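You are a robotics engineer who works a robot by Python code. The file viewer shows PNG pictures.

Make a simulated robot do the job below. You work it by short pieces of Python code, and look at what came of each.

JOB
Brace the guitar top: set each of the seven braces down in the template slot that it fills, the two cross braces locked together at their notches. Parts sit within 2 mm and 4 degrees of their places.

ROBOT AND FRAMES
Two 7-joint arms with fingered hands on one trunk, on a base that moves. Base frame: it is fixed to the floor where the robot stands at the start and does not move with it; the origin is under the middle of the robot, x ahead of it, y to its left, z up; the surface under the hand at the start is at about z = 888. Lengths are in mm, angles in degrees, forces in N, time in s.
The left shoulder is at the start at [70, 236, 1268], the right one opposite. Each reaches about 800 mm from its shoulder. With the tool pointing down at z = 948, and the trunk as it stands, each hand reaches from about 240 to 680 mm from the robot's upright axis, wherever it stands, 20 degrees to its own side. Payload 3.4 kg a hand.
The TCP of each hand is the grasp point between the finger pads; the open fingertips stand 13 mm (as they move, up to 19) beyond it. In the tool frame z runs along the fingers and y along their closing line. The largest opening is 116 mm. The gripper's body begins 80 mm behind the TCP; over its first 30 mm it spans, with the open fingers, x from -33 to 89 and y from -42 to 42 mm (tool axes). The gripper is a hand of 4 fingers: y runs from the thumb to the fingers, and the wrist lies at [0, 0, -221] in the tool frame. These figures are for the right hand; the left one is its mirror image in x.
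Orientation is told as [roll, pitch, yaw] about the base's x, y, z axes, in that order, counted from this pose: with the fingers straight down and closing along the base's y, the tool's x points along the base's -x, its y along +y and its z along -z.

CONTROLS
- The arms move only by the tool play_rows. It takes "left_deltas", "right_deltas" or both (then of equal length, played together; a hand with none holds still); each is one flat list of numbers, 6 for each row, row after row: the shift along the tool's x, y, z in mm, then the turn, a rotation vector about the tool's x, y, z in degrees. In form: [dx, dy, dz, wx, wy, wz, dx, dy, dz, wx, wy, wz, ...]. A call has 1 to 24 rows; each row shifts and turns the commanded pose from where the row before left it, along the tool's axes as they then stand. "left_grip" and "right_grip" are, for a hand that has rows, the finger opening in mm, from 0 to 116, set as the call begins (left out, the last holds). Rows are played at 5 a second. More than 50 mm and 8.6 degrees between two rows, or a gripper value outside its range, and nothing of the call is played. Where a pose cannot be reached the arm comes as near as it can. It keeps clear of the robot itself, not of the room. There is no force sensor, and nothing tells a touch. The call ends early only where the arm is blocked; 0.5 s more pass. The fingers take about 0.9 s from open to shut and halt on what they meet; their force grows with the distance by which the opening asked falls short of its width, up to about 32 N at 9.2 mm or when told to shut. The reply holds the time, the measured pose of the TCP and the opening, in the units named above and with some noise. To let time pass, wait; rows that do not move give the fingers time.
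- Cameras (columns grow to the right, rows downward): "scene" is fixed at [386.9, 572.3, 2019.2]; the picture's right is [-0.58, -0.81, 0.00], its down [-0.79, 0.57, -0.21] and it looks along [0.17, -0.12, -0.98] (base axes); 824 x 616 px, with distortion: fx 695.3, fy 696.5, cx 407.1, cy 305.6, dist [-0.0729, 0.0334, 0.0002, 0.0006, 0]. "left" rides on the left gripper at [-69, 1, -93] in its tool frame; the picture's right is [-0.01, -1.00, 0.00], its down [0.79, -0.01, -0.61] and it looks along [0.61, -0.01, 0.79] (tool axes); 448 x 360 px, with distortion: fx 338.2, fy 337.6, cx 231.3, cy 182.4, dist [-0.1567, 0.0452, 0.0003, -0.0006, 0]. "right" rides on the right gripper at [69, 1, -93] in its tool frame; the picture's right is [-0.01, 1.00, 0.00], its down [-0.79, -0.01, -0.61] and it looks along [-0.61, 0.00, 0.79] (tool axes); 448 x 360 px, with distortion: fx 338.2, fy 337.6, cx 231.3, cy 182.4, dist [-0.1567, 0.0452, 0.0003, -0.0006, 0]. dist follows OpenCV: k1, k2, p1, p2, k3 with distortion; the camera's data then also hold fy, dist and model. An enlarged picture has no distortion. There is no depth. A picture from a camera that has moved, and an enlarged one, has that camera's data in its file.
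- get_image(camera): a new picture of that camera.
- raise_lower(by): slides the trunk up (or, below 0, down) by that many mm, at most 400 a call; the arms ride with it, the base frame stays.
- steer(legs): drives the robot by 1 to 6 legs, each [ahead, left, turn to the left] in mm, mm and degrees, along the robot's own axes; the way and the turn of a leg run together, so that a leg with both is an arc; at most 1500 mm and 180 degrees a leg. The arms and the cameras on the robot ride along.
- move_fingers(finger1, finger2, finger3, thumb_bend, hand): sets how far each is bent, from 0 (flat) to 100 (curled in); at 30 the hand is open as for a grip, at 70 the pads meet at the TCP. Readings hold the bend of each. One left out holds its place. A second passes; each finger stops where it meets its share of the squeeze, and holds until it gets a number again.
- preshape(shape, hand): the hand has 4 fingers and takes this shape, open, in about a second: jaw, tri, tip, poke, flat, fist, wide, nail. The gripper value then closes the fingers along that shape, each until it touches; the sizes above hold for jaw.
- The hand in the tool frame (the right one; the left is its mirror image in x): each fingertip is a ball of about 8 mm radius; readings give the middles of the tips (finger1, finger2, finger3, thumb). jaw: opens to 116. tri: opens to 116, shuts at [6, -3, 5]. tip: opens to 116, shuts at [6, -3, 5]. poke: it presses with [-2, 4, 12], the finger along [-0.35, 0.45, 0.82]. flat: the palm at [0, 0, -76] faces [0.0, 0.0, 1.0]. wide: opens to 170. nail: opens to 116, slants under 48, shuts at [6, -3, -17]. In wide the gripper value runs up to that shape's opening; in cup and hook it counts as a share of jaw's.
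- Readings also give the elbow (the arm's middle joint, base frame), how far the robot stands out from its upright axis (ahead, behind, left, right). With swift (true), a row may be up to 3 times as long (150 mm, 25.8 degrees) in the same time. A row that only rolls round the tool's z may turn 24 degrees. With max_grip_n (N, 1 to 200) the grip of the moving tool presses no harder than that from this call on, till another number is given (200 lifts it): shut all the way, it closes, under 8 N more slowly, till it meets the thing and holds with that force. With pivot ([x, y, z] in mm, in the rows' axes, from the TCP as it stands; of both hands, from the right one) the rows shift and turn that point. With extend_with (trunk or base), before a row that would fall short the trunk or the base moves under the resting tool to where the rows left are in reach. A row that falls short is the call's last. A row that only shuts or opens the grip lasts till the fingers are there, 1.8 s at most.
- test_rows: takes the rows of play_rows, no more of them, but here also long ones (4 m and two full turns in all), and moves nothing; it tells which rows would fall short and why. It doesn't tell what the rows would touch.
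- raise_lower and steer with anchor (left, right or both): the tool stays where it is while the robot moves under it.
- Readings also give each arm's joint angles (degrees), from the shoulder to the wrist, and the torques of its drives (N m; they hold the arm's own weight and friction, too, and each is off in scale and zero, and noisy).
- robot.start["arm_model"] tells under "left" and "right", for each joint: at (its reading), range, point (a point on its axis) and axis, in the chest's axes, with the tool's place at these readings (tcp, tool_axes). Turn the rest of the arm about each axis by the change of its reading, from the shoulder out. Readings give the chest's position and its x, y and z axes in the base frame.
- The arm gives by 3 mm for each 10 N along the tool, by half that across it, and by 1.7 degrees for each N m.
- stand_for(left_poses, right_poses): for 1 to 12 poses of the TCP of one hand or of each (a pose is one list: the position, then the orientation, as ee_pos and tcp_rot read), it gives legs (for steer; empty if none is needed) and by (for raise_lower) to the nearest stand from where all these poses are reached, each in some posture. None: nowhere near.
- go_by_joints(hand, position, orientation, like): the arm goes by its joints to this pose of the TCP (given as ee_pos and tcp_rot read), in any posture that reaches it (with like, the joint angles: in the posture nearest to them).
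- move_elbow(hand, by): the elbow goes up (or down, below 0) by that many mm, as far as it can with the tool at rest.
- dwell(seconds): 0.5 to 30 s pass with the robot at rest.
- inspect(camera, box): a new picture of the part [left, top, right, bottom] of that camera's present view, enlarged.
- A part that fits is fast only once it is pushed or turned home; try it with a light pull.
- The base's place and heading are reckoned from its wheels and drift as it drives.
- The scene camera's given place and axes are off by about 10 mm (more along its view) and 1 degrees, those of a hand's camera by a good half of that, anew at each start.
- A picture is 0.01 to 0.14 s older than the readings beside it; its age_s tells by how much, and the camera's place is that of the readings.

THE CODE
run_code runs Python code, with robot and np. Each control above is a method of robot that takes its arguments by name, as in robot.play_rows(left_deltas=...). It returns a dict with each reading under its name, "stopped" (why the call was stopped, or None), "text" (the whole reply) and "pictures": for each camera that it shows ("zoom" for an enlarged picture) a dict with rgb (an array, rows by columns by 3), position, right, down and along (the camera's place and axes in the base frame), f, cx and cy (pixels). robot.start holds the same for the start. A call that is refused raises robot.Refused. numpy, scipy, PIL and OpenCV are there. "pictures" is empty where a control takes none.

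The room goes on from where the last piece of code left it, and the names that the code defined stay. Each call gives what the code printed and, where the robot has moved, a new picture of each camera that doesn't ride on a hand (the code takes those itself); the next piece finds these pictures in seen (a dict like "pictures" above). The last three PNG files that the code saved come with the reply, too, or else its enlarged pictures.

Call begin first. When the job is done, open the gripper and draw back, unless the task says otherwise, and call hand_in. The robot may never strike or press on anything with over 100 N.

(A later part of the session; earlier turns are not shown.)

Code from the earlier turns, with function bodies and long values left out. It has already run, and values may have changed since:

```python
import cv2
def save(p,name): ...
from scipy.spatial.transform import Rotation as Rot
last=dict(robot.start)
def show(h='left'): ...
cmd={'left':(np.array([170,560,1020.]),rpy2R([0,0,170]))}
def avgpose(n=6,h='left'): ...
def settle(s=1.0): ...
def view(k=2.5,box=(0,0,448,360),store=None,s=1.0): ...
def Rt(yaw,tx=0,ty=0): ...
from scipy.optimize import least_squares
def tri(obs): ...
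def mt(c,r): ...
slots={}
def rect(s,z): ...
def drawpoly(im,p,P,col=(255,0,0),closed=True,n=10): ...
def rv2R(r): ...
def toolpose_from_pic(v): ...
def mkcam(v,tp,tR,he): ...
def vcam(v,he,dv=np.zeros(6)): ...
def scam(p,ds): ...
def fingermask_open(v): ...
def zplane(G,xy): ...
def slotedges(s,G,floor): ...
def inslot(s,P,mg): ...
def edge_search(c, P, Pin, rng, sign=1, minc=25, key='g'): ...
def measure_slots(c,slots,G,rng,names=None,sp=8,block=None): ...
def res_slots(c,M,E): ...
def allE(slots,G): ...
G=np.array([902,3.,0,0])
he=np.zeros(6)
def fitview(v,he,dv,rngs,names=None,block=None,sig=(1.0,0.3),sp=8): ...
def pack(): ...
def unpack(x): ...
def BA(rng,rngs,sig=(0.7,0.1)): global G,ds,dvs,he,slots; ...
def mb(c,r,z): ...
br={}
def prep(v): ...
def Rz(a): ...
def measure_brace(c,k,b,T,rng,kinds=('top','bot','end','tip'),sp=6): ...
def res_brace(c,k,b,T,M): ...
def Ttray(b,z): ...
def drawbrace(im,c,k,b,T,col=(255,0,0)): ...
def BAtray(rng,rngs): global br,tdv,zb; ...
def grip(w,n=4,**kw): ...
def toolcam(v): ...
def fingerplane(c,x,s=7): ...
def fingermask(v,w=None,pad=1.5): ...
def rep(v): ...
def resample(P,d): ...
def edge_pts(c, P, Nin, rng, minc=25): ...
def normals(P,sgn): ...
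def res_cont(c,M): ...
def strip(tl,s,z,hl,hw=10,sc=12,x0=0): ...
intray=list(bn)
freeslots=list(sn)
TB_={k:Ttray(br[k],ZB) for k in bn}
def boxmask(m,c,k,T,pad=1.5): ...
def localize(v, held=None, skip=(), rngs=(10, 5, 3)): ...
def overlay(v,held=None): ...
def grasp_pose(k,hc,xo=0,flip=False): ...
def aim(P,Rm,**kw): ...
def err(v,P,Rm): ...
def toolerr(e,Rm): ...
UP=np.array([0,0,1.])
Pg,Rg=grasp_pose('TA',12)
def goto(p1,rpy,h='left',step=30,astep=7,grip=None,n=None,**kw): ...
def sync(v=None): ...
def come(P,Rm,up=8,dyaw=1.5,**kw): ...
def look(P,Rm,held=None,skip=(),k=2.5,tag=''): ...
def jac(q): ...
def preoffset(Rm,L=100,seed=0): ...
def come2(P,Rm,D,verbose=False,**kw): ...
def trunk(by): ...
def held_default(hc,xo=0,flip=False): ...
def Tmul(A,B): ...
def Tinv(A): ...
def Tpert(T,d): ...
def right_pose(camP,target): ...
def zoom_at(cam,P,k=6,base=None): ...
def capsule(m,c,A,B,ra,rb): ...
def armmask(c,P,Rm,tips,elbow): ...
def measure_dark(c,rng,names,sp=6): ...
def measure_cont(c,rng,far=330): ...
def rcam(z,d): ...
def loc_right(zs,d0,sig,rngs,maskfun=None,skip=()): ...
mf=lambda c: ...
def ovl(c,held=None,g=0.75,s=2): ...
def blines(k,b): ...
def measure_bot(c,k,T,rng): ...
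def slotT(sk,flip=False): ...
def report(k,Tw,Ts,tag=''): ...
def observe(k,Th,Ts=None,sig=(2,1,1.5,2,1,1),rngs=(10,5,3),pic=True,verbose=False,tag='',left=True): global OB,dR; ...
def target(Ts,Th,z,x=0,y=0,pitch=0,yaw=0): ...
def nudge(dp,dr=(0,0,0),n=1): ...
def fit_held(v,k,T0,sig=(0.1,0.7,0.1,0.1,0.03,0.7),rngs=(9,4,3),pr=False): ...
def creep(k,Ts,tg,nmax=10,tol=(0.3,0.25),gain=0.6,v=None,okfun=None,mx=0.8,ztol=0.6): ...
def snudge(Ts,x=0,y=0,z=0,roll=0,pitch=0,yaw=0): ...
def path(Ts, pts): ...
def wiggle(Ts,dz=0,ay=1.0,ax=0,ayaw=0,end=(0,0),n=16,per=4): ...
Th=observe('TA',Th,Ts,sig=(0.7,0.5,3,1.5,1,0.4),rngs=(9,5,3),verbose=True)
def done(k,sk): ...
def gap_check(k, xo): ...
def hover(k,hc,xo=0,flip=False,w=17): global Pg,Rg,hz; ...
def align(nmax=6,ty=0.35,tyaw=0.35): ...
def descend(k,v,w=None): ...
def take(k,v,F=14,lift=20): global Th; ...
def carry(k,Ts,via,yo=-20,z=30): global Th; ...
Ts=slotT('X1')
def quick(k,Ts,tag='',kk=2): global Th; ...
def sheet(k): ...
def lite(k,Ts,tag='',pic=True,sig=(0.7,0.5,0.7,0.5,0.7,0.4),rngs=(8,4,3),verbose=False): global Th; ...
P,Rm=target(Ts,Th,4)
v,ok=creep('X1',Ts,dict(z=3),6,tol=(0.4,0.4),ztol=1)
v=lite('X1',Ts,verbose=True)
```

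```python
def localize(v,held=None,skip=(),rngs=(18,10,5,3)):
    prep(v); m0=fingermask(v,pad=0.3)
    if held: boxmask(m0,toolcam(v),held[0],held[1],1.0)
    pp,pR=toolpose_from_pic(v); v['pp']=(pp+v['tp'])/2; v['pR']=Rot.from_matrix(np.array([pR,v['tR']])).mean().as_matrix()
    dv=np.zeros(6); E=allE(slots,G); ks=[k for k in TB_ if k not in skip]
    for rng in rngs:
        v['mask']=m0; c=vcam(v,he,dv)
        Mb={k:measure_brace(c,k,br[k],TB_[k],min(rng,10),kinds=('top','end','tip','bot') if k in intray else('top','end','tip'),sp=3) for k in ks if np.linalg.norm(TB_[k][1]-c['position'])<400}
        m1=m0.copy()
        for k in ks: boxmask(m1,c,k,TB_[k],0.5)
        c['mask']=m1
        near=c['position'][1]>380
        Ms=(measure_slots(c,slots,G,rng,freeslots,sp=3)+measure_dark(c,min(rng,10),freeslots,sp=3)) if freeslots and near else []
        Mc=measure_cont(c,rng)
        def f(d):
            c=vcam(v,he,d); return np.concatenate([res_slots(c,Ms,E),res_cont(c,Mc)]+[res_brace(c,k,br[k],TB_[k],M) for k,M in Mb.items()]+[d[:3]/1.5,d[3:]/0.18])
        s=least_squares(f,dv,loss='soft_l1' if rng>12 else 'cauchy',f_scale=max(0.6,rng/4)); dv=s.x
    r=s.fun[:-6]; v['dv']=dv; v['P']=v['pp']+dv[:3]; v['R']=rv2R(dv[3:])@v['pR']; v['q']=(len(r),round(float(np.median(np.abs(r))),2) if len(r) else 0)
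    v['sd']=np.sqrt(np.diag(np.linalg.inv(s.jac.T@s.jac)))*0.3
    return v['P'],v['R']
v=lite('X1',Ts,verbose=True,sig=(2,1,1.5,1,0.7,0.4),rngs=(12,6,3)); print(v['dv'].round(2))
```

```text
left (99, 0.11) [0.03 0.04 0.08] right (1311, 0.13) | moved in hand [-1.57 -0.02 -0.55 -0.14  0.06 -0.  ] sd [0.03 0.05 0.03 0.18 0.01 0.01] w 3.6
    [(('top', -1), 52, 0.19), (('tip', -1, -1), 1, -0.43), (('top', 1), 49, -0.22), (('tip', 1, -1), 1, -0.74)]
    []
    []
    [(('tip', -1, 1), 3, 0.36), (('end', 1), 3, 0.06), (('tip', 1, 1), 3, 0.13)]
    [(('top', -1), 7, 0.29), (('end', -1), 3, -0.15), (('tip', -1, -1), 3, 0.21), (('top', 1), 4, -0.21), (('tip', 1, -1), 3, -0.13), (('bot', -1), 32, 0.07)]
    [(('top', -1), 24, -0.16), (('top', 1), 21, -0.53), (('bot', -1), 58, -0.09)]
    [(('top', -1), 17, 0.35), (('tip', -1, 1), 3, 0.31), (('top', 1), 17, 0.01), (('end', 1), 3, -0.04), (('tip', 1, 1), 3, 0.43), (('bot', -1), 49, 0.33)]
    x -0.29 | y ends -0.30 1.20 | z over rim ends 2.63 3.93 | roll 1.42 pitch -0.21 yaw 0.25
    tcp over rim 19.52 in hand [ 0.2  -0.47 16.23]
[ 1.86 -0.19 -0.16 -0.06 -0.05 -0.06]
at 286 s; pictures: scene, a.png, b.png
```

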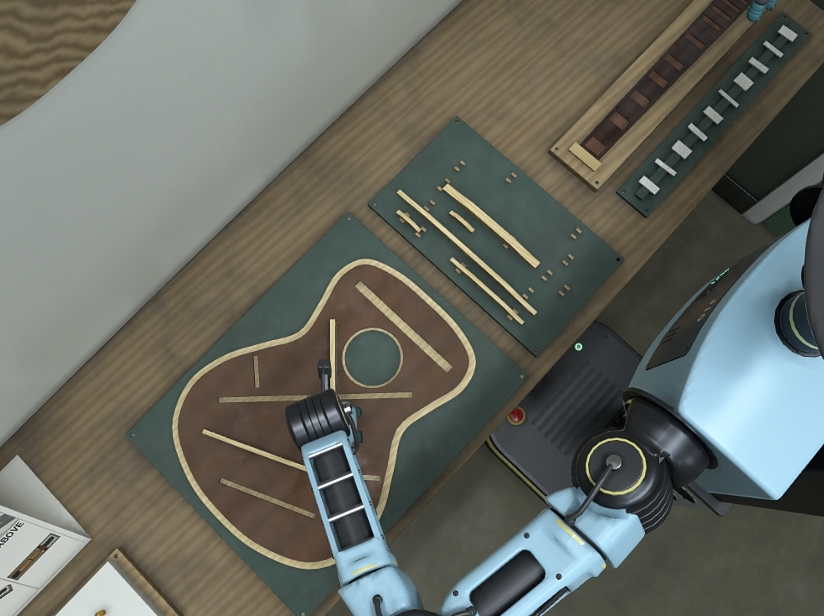

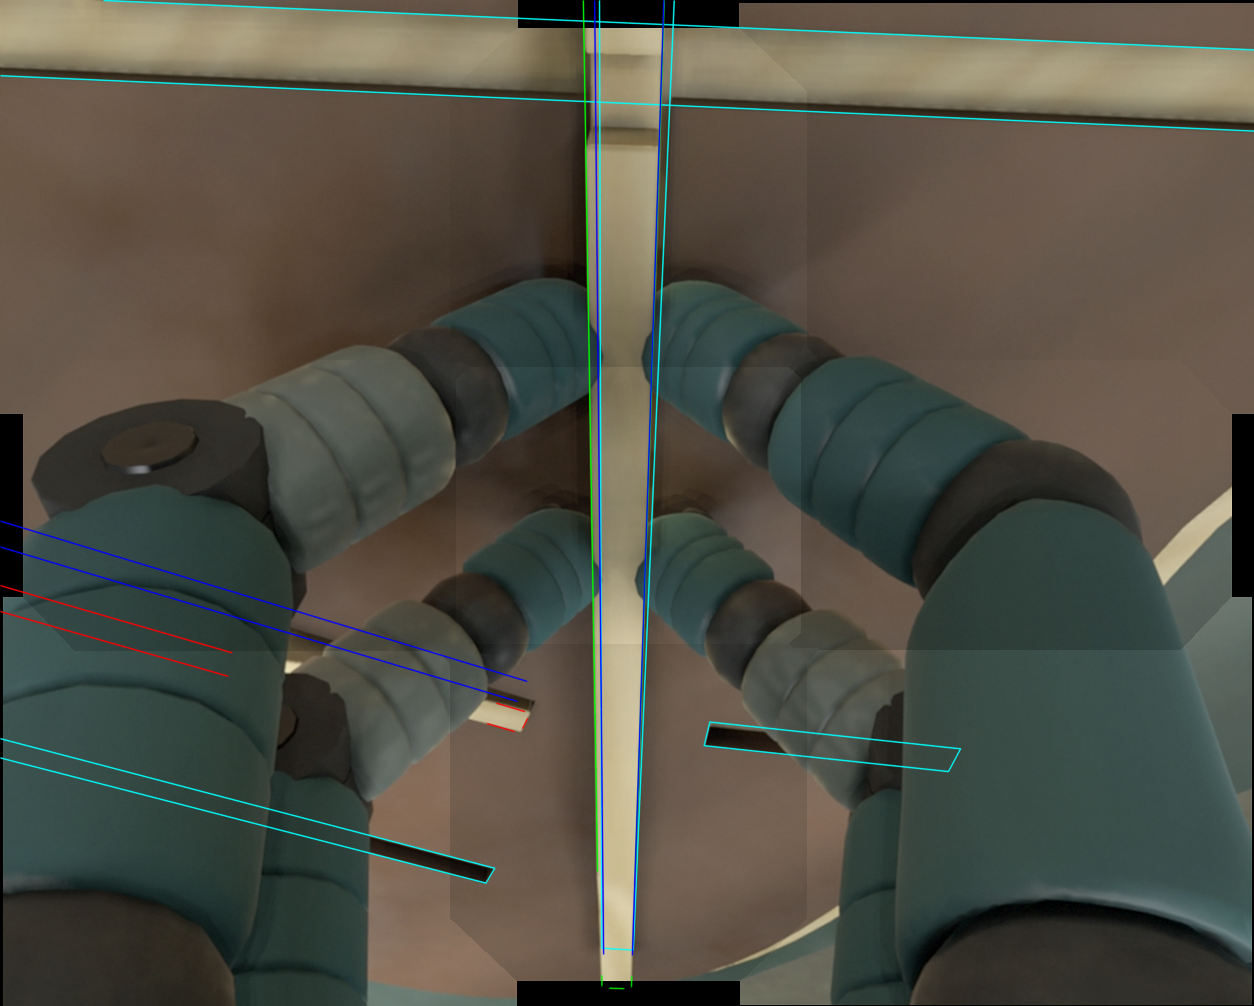

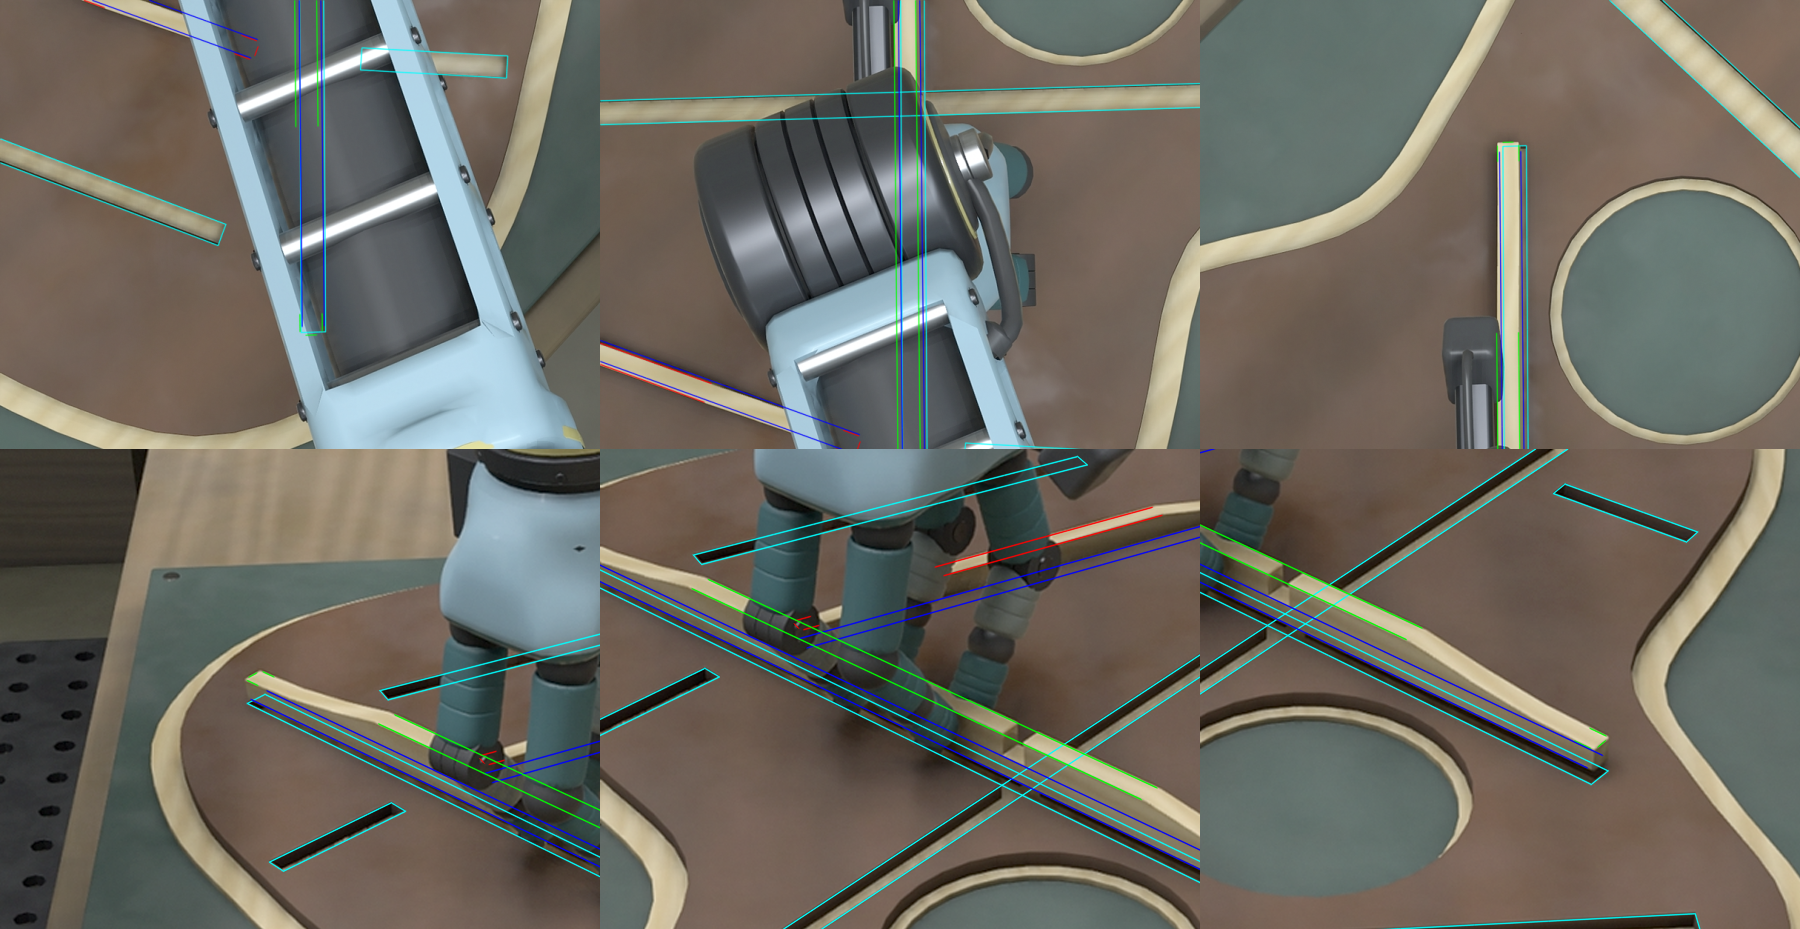

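```python
tg=dict(z=4.0,x=-1.2,pitch=1.0)
P,Rm=target(Ts,Th,**tg); goto(P+UP*0.5,Rm,n=3)
okf=lambda a,b,rv: abs(b[1])<0.25 and abs(a[1])<0.9 and -2.2<b[0]<-0.5 and 0.2<b[2]<1.6
v,ok=creep('X1',Ts,tg,10,okfun=okf,gain=0.5); print(ok)
```

```text
0 (87, 0.09) sd0.05 hd[-0.02 -0.03](109, 0.23) x -1.45 | y ends 0.78 -0.27 | z over rim ends 7.99 0.33 | roll -0.20 pitch 1.27 yaw -0.17
1 (85, 0.09) sd0.05 hd[0.04 0.13](109, 0.22) x -1.70 | y ends -0.38 -0.55 | z over rim ends 7.74 0.21 | roll -0.17 pitch 1.25 yaw -0.03
2 (87, 0.09) sd0.05 hd[0.11 0.29](109, 0.24) x -1.67 | y ends -1.13 0.37 | z over rim ends 7.73 0.18 | roll -0.17 pitch 1.25 yaw 0.25
3 (96, 0.08) sd0.05 hd[0.05 0.11](109, 0.29) x -0.59 | y ends -0.36 1.80 | z over rim ends 6.02 1.44 | roll 0.27 pitch 0.76 yaw 0.36
4 (91, 0.09) sd0.05 hd[0.00 -0.00](109, 0.28) x -1.16 | y ends -0.35 1.83 | z over rim ends 6.23 1.59 | roll 0.27 pitch 0.77 yaw 0.36
5 (91, 0.1) sd0.05 hd[-0.01 -0.01](109, 0.28) x -1.27 | y ends 0.08 -0.88 | z over rim ends 5.85 1.14 | roll -0.24 pitch 0.78 yaw -0.16
6 (92, 0.09) sd0.05 hd[-0.00 -0.00](109, 0.27) x -1.26 | y ends 0.08 -0.87 | z over rim ends 5.83 1.12 | roll -0.25 pitch 0.78 yaw -0.16
7 (77, 0.09) sd0.05 hd[0.01 0.00](109, 0.28) x -1.92 | y ends 0.93 0.17 | z over rim ends 8.76 0.77 | roll 0.14 pitch 1.33 yaw -0.13
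8 (96, 0.08) sd0.05 hd[-0.01 -0.00](109, 0.28) x -0.58 | y ends -1.11 0.49 | z over rim ends 7.22 1.33 | roll 0.05 pitch 0.98 yaw 0.27
9 (87, 0.09) sd0.05 hd[0.00 -0.00](109, 0.27) x -1.56 | y ends -1.17 0.39 | z over rim ends 6.99 1.06 | roll 0.05 pitch 0.98 yaw 0.26
10 (93, 0.1) sd0.05 hd[0.01 0.00](109, 0.28) x -1.09 | y ends 1.36 -0.05 | z over rim ends 7.38 1.59 | roll 0.02 pitch 0.96 yaw -0.23
False
at 297 s; pictures: scene, 1318_zoom.png, 1319_zoom.png, 1320_zoom.png
```

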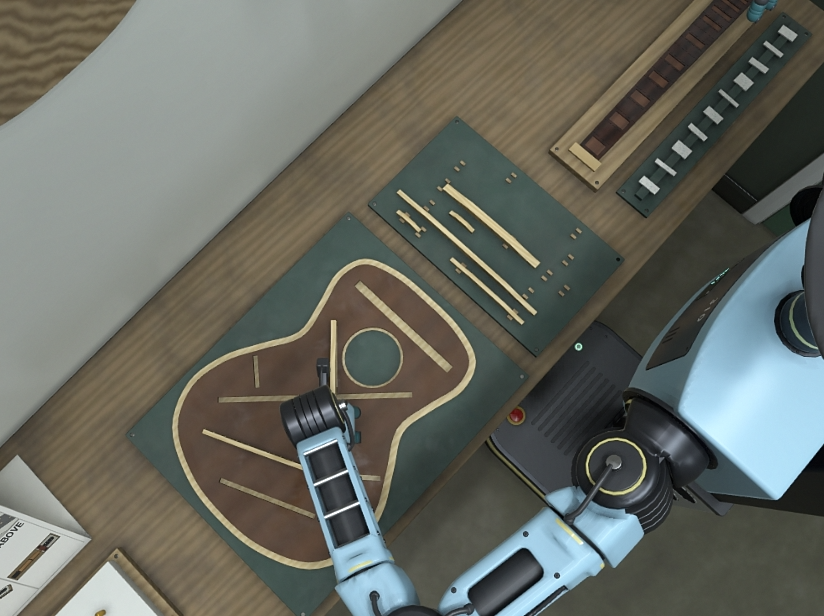

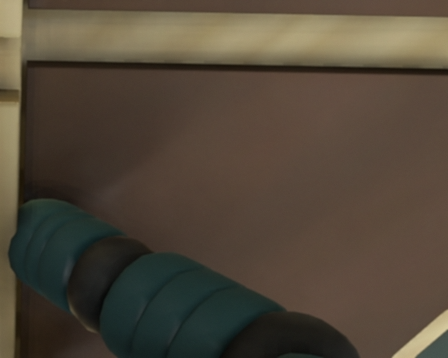

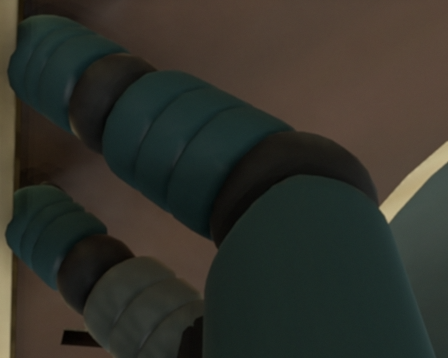

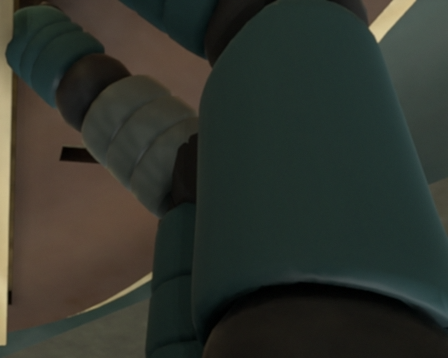

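```python
trunk(-3.4); v=lite('X1',Ts,sig=(0.5,0.5,0.7,0.3,0.7,0.5),rngs=(9,5,3))
```

```text
left (96, 0.09) [0.03 0.04 0.11] right (1327, 0.15) | moved in hand [ 0.09 -0.11  0.07  0.04  0.09  0.22] sd [0.03 0.05 0.03 0.18 0.02 0.01] w 4.2
    x -1.09 | y ends 0.46 0.22 | z over rim ends 4.22 -2.09 | roll 0.07 pitch 1.05 yaw -0.04
    tcp over rim 17.23 in hand [ 0.08 -0.4  16.17]
at 299 s; pictures: scene, a.png, b.png
```

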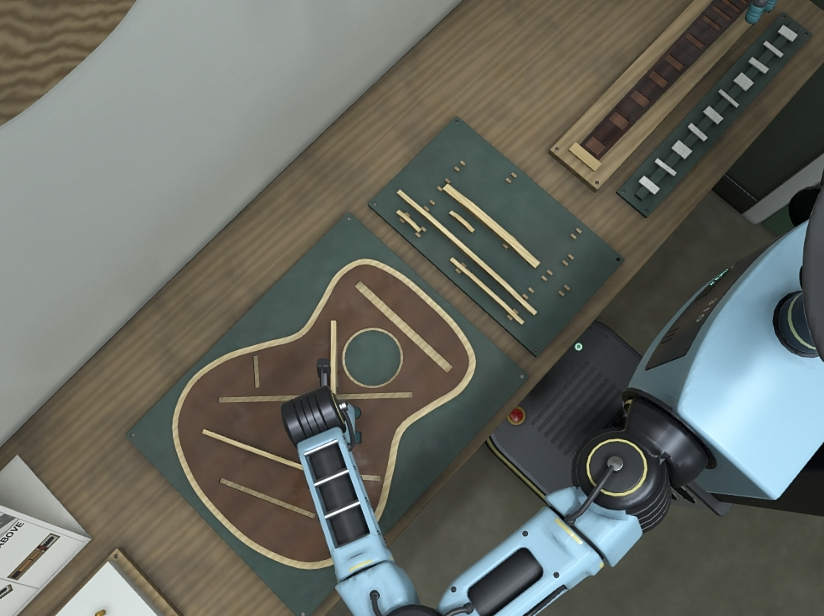

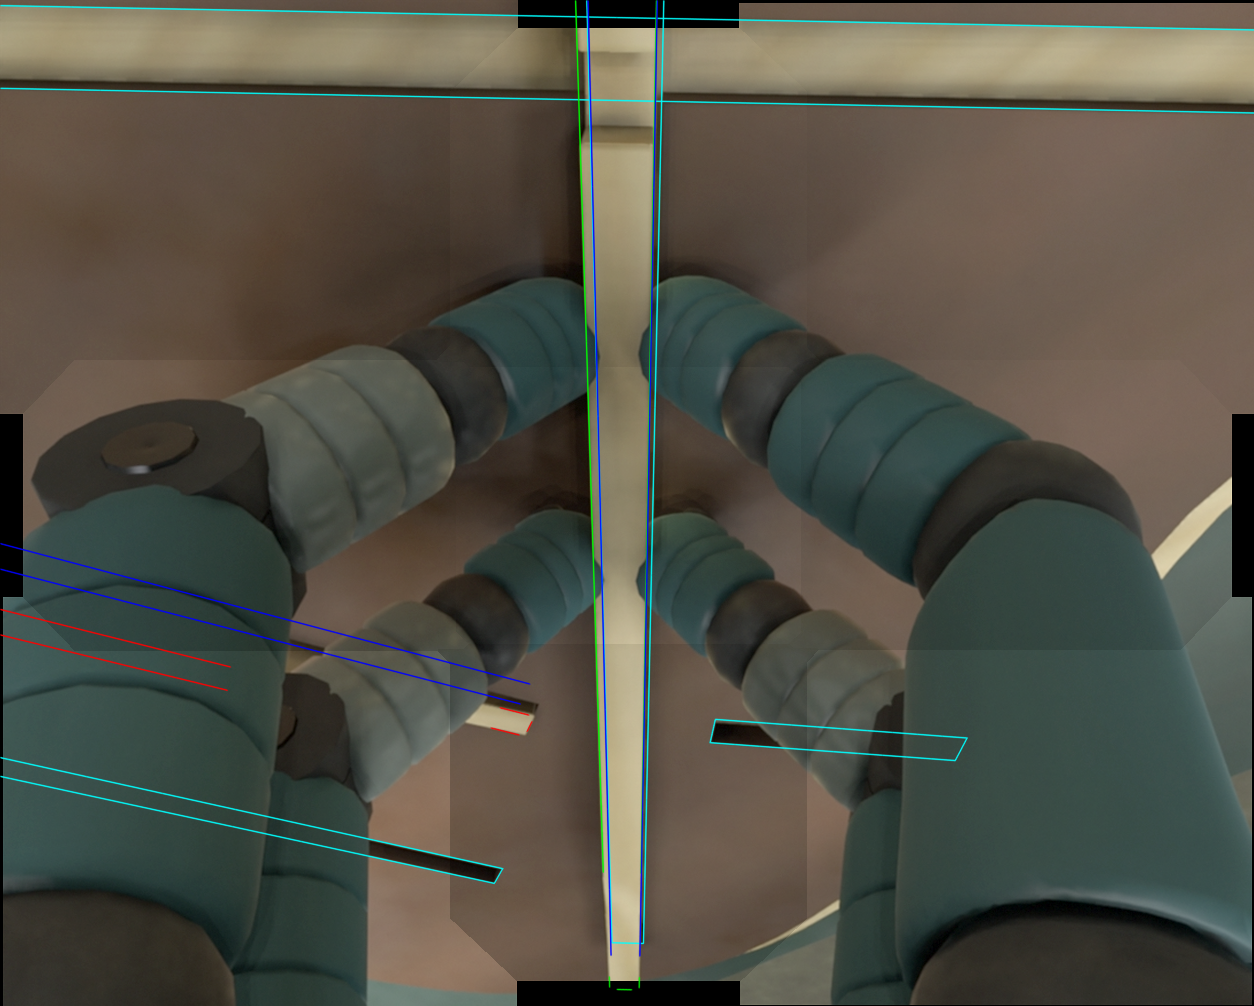

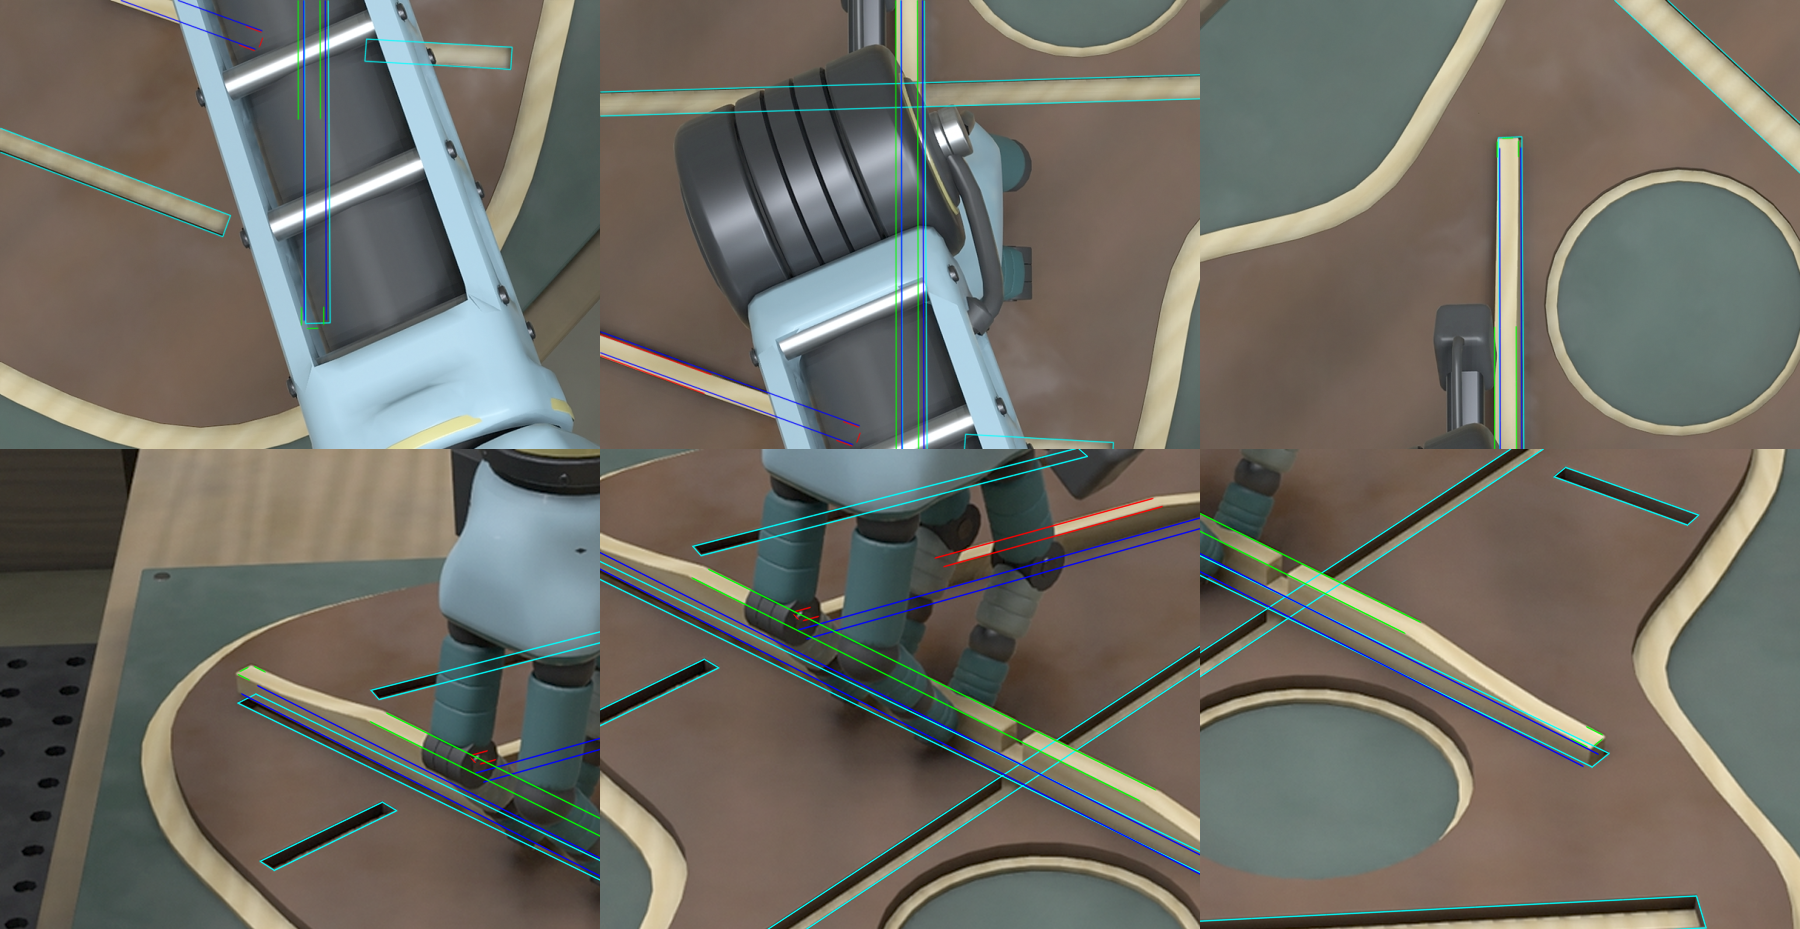

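```python
def sweep(Ts,end,ay=0.6,n=12,per=4,ax=0,frac=0.75):
    end=np.r_[end,np.zeros(6-len(end))]; pts=[]
    for i in range(1,n+1):
        a=1-0.5*i/n if i<n else 0; u=min(1,i/(n*frac)); q=end*u; q[1]+=ay*a*np.sin(2*np.pi*i/per); q[0]+=ax*a*np.sin(np.pi*i/per); pts.append(q)
    path(Ts,pts)
sweep(Ts,[1.3,-0.3,-1.3,0,-0.2]); v=lite('X1',Ts,sig=(0.5,0.5,0.7,0.3,0.7,0.5),rngs=(9,5,3),pic=False)
a,b,rv=v['rp']
if a[0]>-0.4 and b[2]<-1:
    sweep(Ts,[0,-(a[1]+b[1])/2,-1.6-(a[2]+b[2])/2,0,-rv[1]]); v=lite('X1',Ts,sig=(0.5,0.5,0.7,0.3,0.7,0.5),rngs=(9,5,3))
```

```text
left (105, 0.08) [0.03 0.04 0.1 ] right (1335, 0.15) | moved in hand [-0.18  0.06 -0.05  0.24  0.06  0.01] sd [0.03 0.05 0.03 0.19 0.02 0.01] w 4.2
    x -1.04 | y ends -0.58 -0.47 | z over rim ends 3.18 -3.20 | roll 0.37 pitch 1.06 yaw 0.01
    tcp over rim 16.21 in hand [ 0.26 -0.33 16.22]
at 303 s; pictures: scene, 1360_zoom.png, 1361_zoom.png, 1362_zoom.png
```

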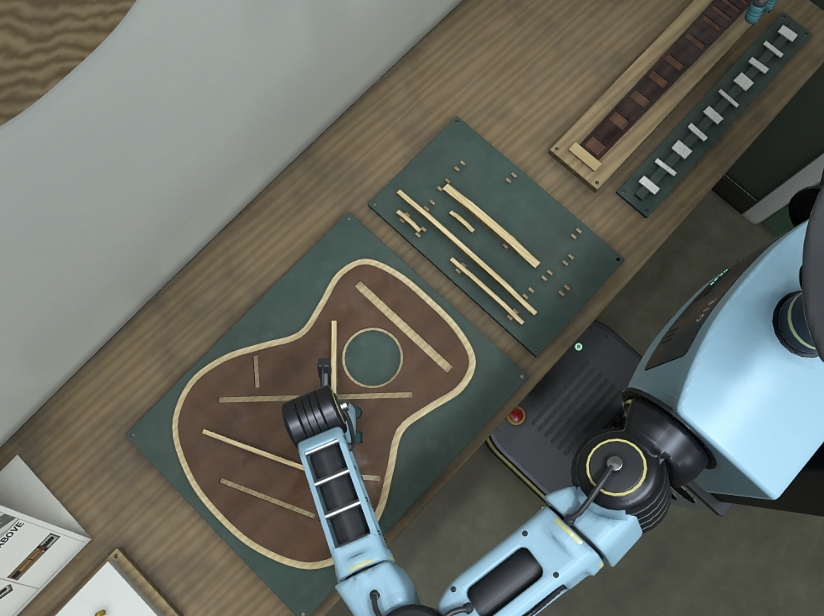

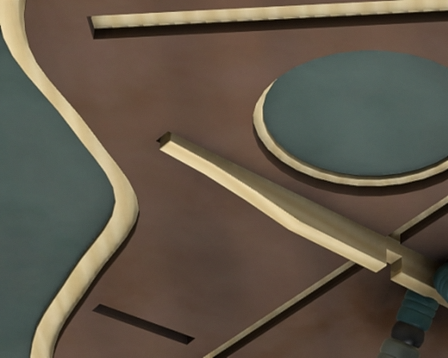

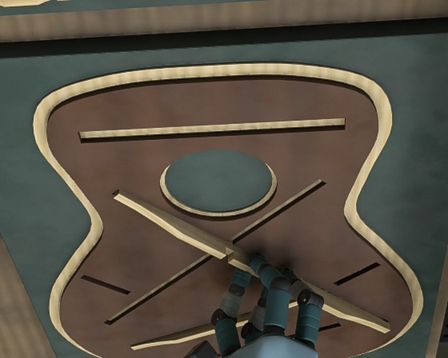

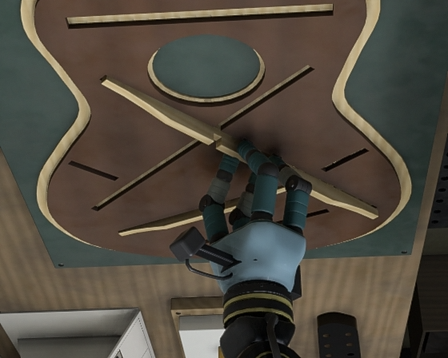

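```python
LS=dict(sig=(0.5,0.5,0.7,0.3,0.7,0.5),rngs=(9,5,3))
sweep(Ts,[1.1,0.5,-0.3,0,-0.3],ay=0.4); v=lite('X1',Ts,pic=False,**LS)
a,b,rv=v['rp']
if a[0]>-0.35 and b[2]<-1:
    sweep(Ts,[0,-(a[1]+b[1])/2,-1.6-(a[2]+b[2])/2,0,-rv[1]],ay=0.5); v=lite('X1',Ts,**LS)
else: sheet('X1')
```

```text
left (105, 0.09) [0.03 0.04 0.12] right (1336, 0.15) | moved in hand [-0.08 -0.01 -0.17 -0.02  0.1  -0.06] sd [0.03 0.05 0.03 0.18 0.02 0.01] w 4.2
    x -0.02 | y ends 0.48 0.11 | z over rim ends 1.53 -2.20 | roll 0.29 pitch 0.62 yaw -0.06
    tcp over rim 16.05 in hand [ 0.34 -0.34 16.39]
 left (105, 0.09) [0.03 0.04 0.12] right (1337, 0.15) | moved in hand [ 0.04  0.04  0.06  0.16 -0.   -0.01] sd [0.04 0.06 0.03 0.23 0.02 0.01] w 4.2
    x -0.01 | y ends 0.40 0.08 | z over rim ends -0.51 -1.56 | roll 0.31 pitch 0.18 yaw -0.05
    tcp over rim 15.30 in hand [ 0.3  -0.3  16.33]
at 310 s; pictures: scene, a.png, b.png
```

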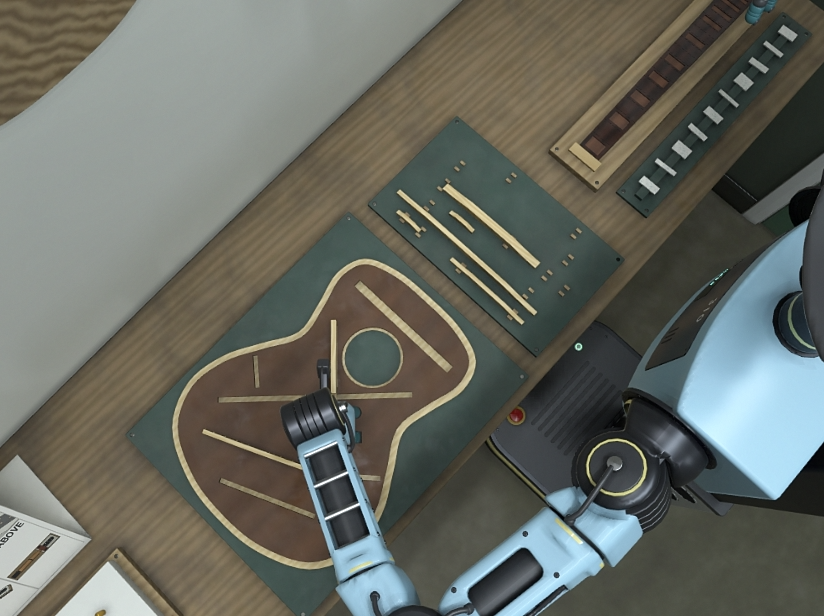

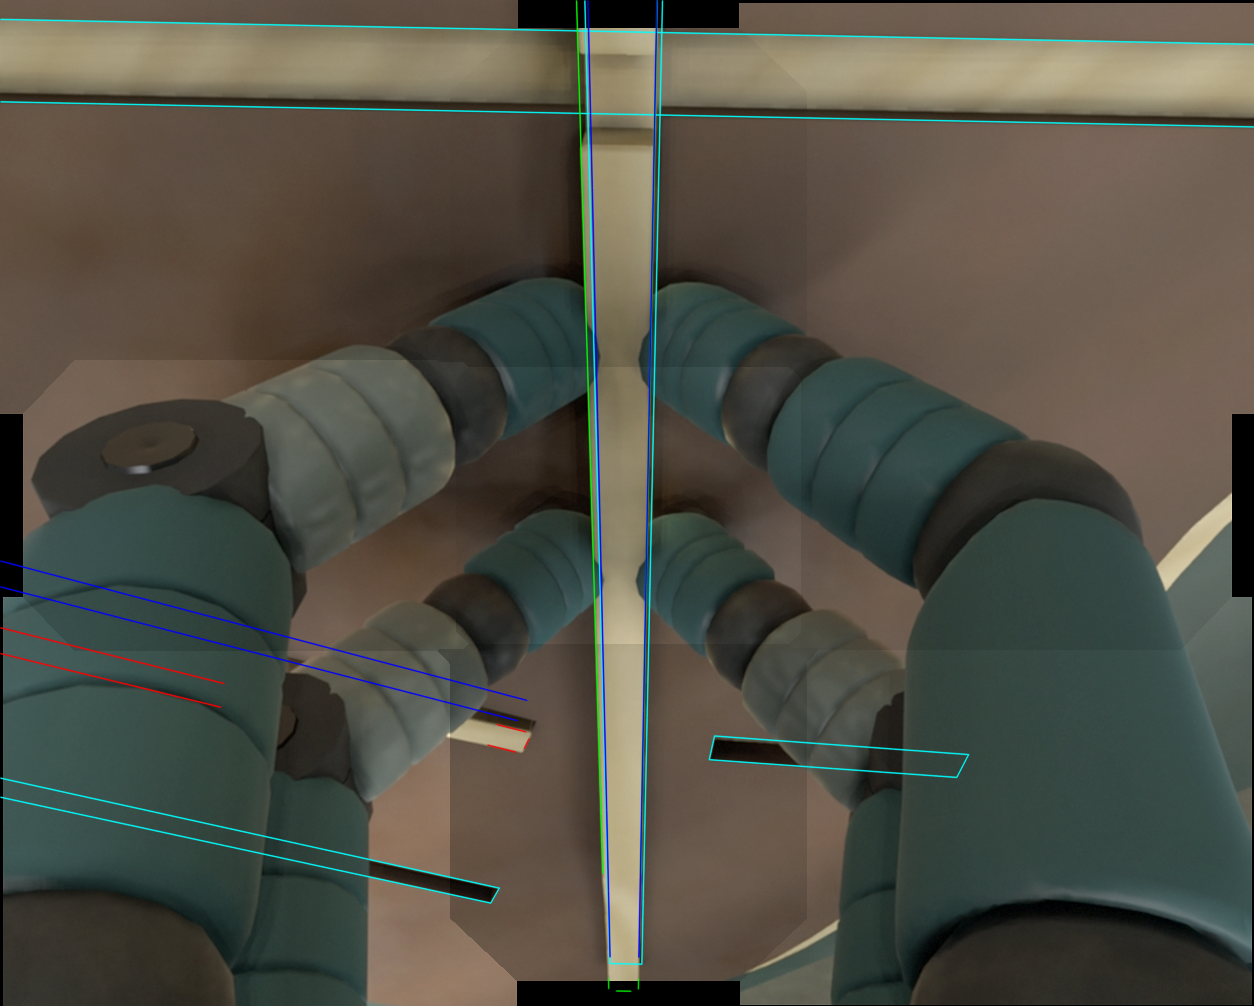

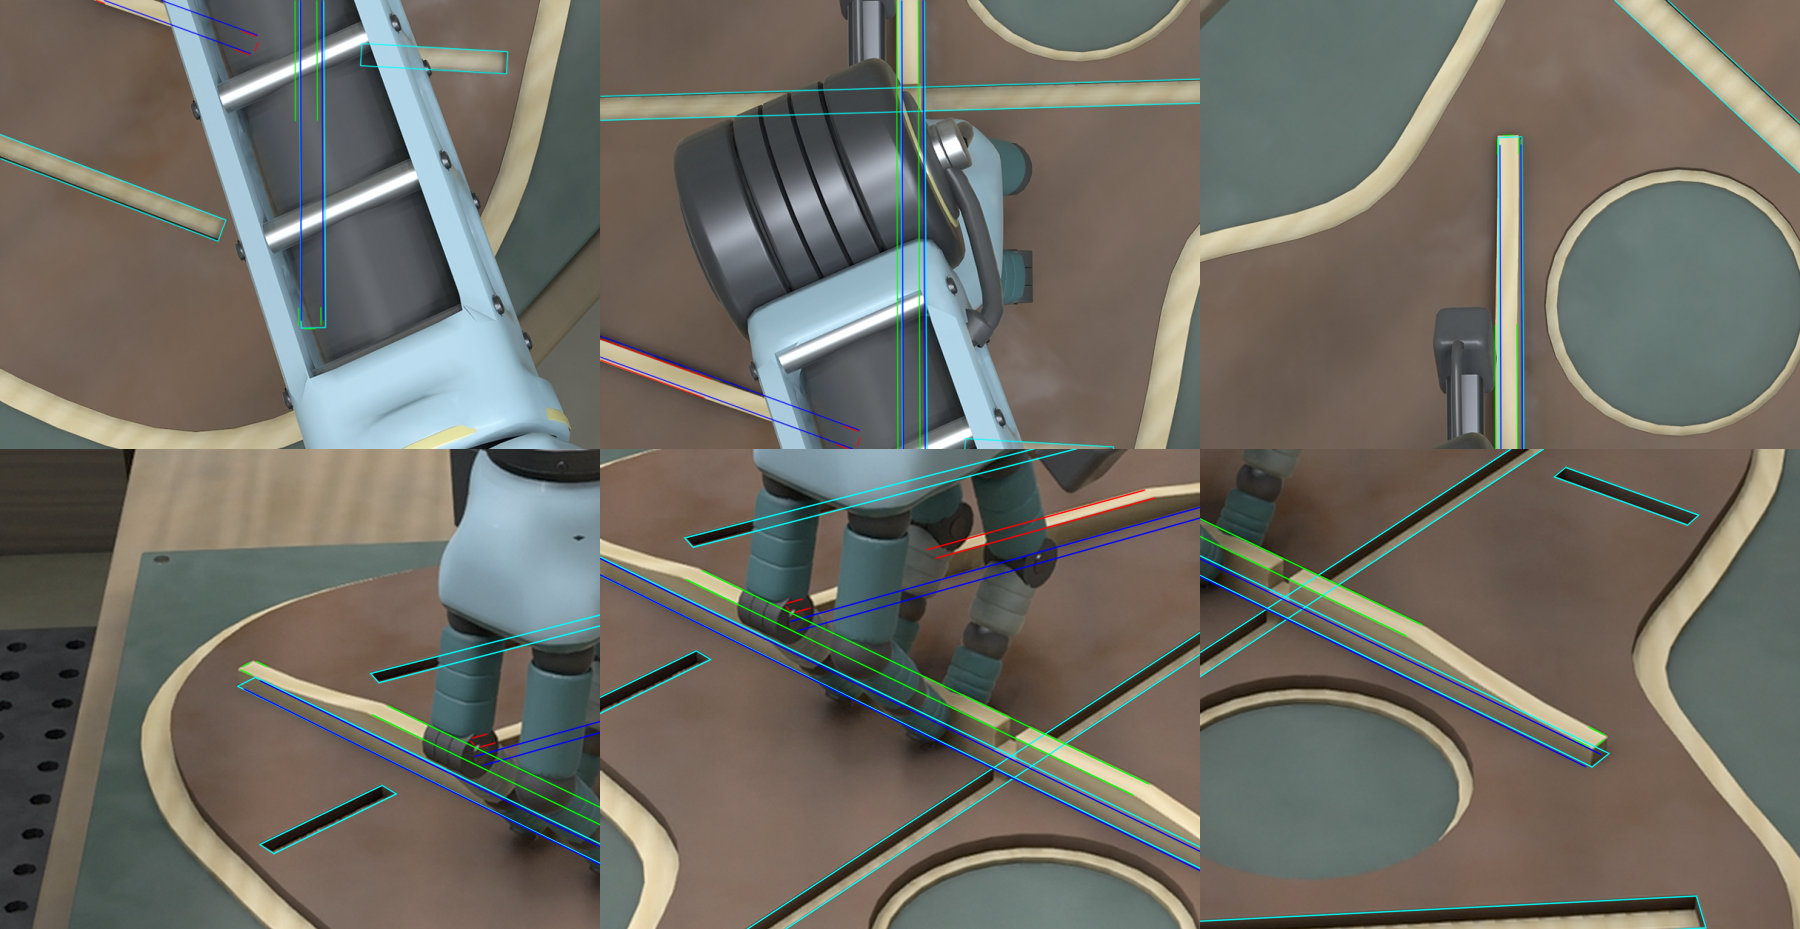

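```python
sweep(Ts,[0,-0.2,-1.2,0,-0.1],ay=0.4,n=8); v=lite('X1',Ts,pic=False,**LS)
def release(k,Ts,w):
    global Th
    Tr=Tmul(Tinv(Ts),OB['Tw']); r=grip(w,6); print(r['left_gripper_width'])
    Tw=Tmul(Ts,(np.eye(3),np.array([np.clip(Tr[1][0],-.4,.4),0,-5.0]))); v=OB['v']; Th=Tmul(Tinv((v['R'],v['P'])),Tw)
    return lite(k,Ts,sig=(1,0.7,3,1.0,1,0.4),rngs=(9,5,3),verbose=True)
a,b,rv=v['rp']
if a[2]<-0.8 and b[2]<-0.8: v=release('X1',Ts,11)
```

```text
left (108, 0.08) [0.02 0.04 0.12] right (1336, 0.15) | moved in hand [-0.06  0.15 -0.03  0.5   0.06  0.04] sd [0.03 0.08 0.03 0.29 0.02 0.01] w 4.2
    x 0.45 | y ends -0.39 -0.43 | z over rim ends -1.04 -2.32 | roll 0.89 pitch 0.21 yaw -0.01
    tcp over rim 14.69 in hand [ 0.36 -0.15 16.36]
11.6
 left (117, 0.09) [0.02 0.04 0.1 ] right (1332, 0.16) | moved in hand [-0.33  0.45 -0.02  1.5  -0.01  0.04] sd [0.03 0.07 0.03 0.24 0.02 0.01] w 11.6
    [(('top', -1), 67, 0.15), (('tip', -1, -1), 3, 0.22), (('top', 1), 55, -0.24), (('tip', 1, -1), 3, 0.03)]
    []
    []
    [(('tip', -1, 1), 3, 0.24), (('end', 1), 3, -0.07), (('tip', 1, 1), 3, -0.17)]
    [(('top', -1), 7, 0.29), (('end', -1), 3, -0.02), (('tip', -1, -1), 3, 0.28), (('top', 1), 4, 0.0), (('tip', 1, -1), 3, 0.23)]
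    [(('top', -1), 25, -0.2), (('top', 1), 21, -0.36)]
    [(('top', -1), 18, 0.32), (('tip', -1, 1), 3, 0.03), (('top', 1), 18, 0.19), (('end', 1), 3, 0.17), (('tip', 1, 1), 3, 0.03)]
    x 0.36 | y ends -0.04 0.06 | z over rim ends -4.83 -5.02 | roll 1.45 pitch 0.03 yaw 0.02
    tcp over rim 14.78 in hand [ 0.77  0.69 19.7 ]
at 315 s; pictures: scene, a.png, b.png
```

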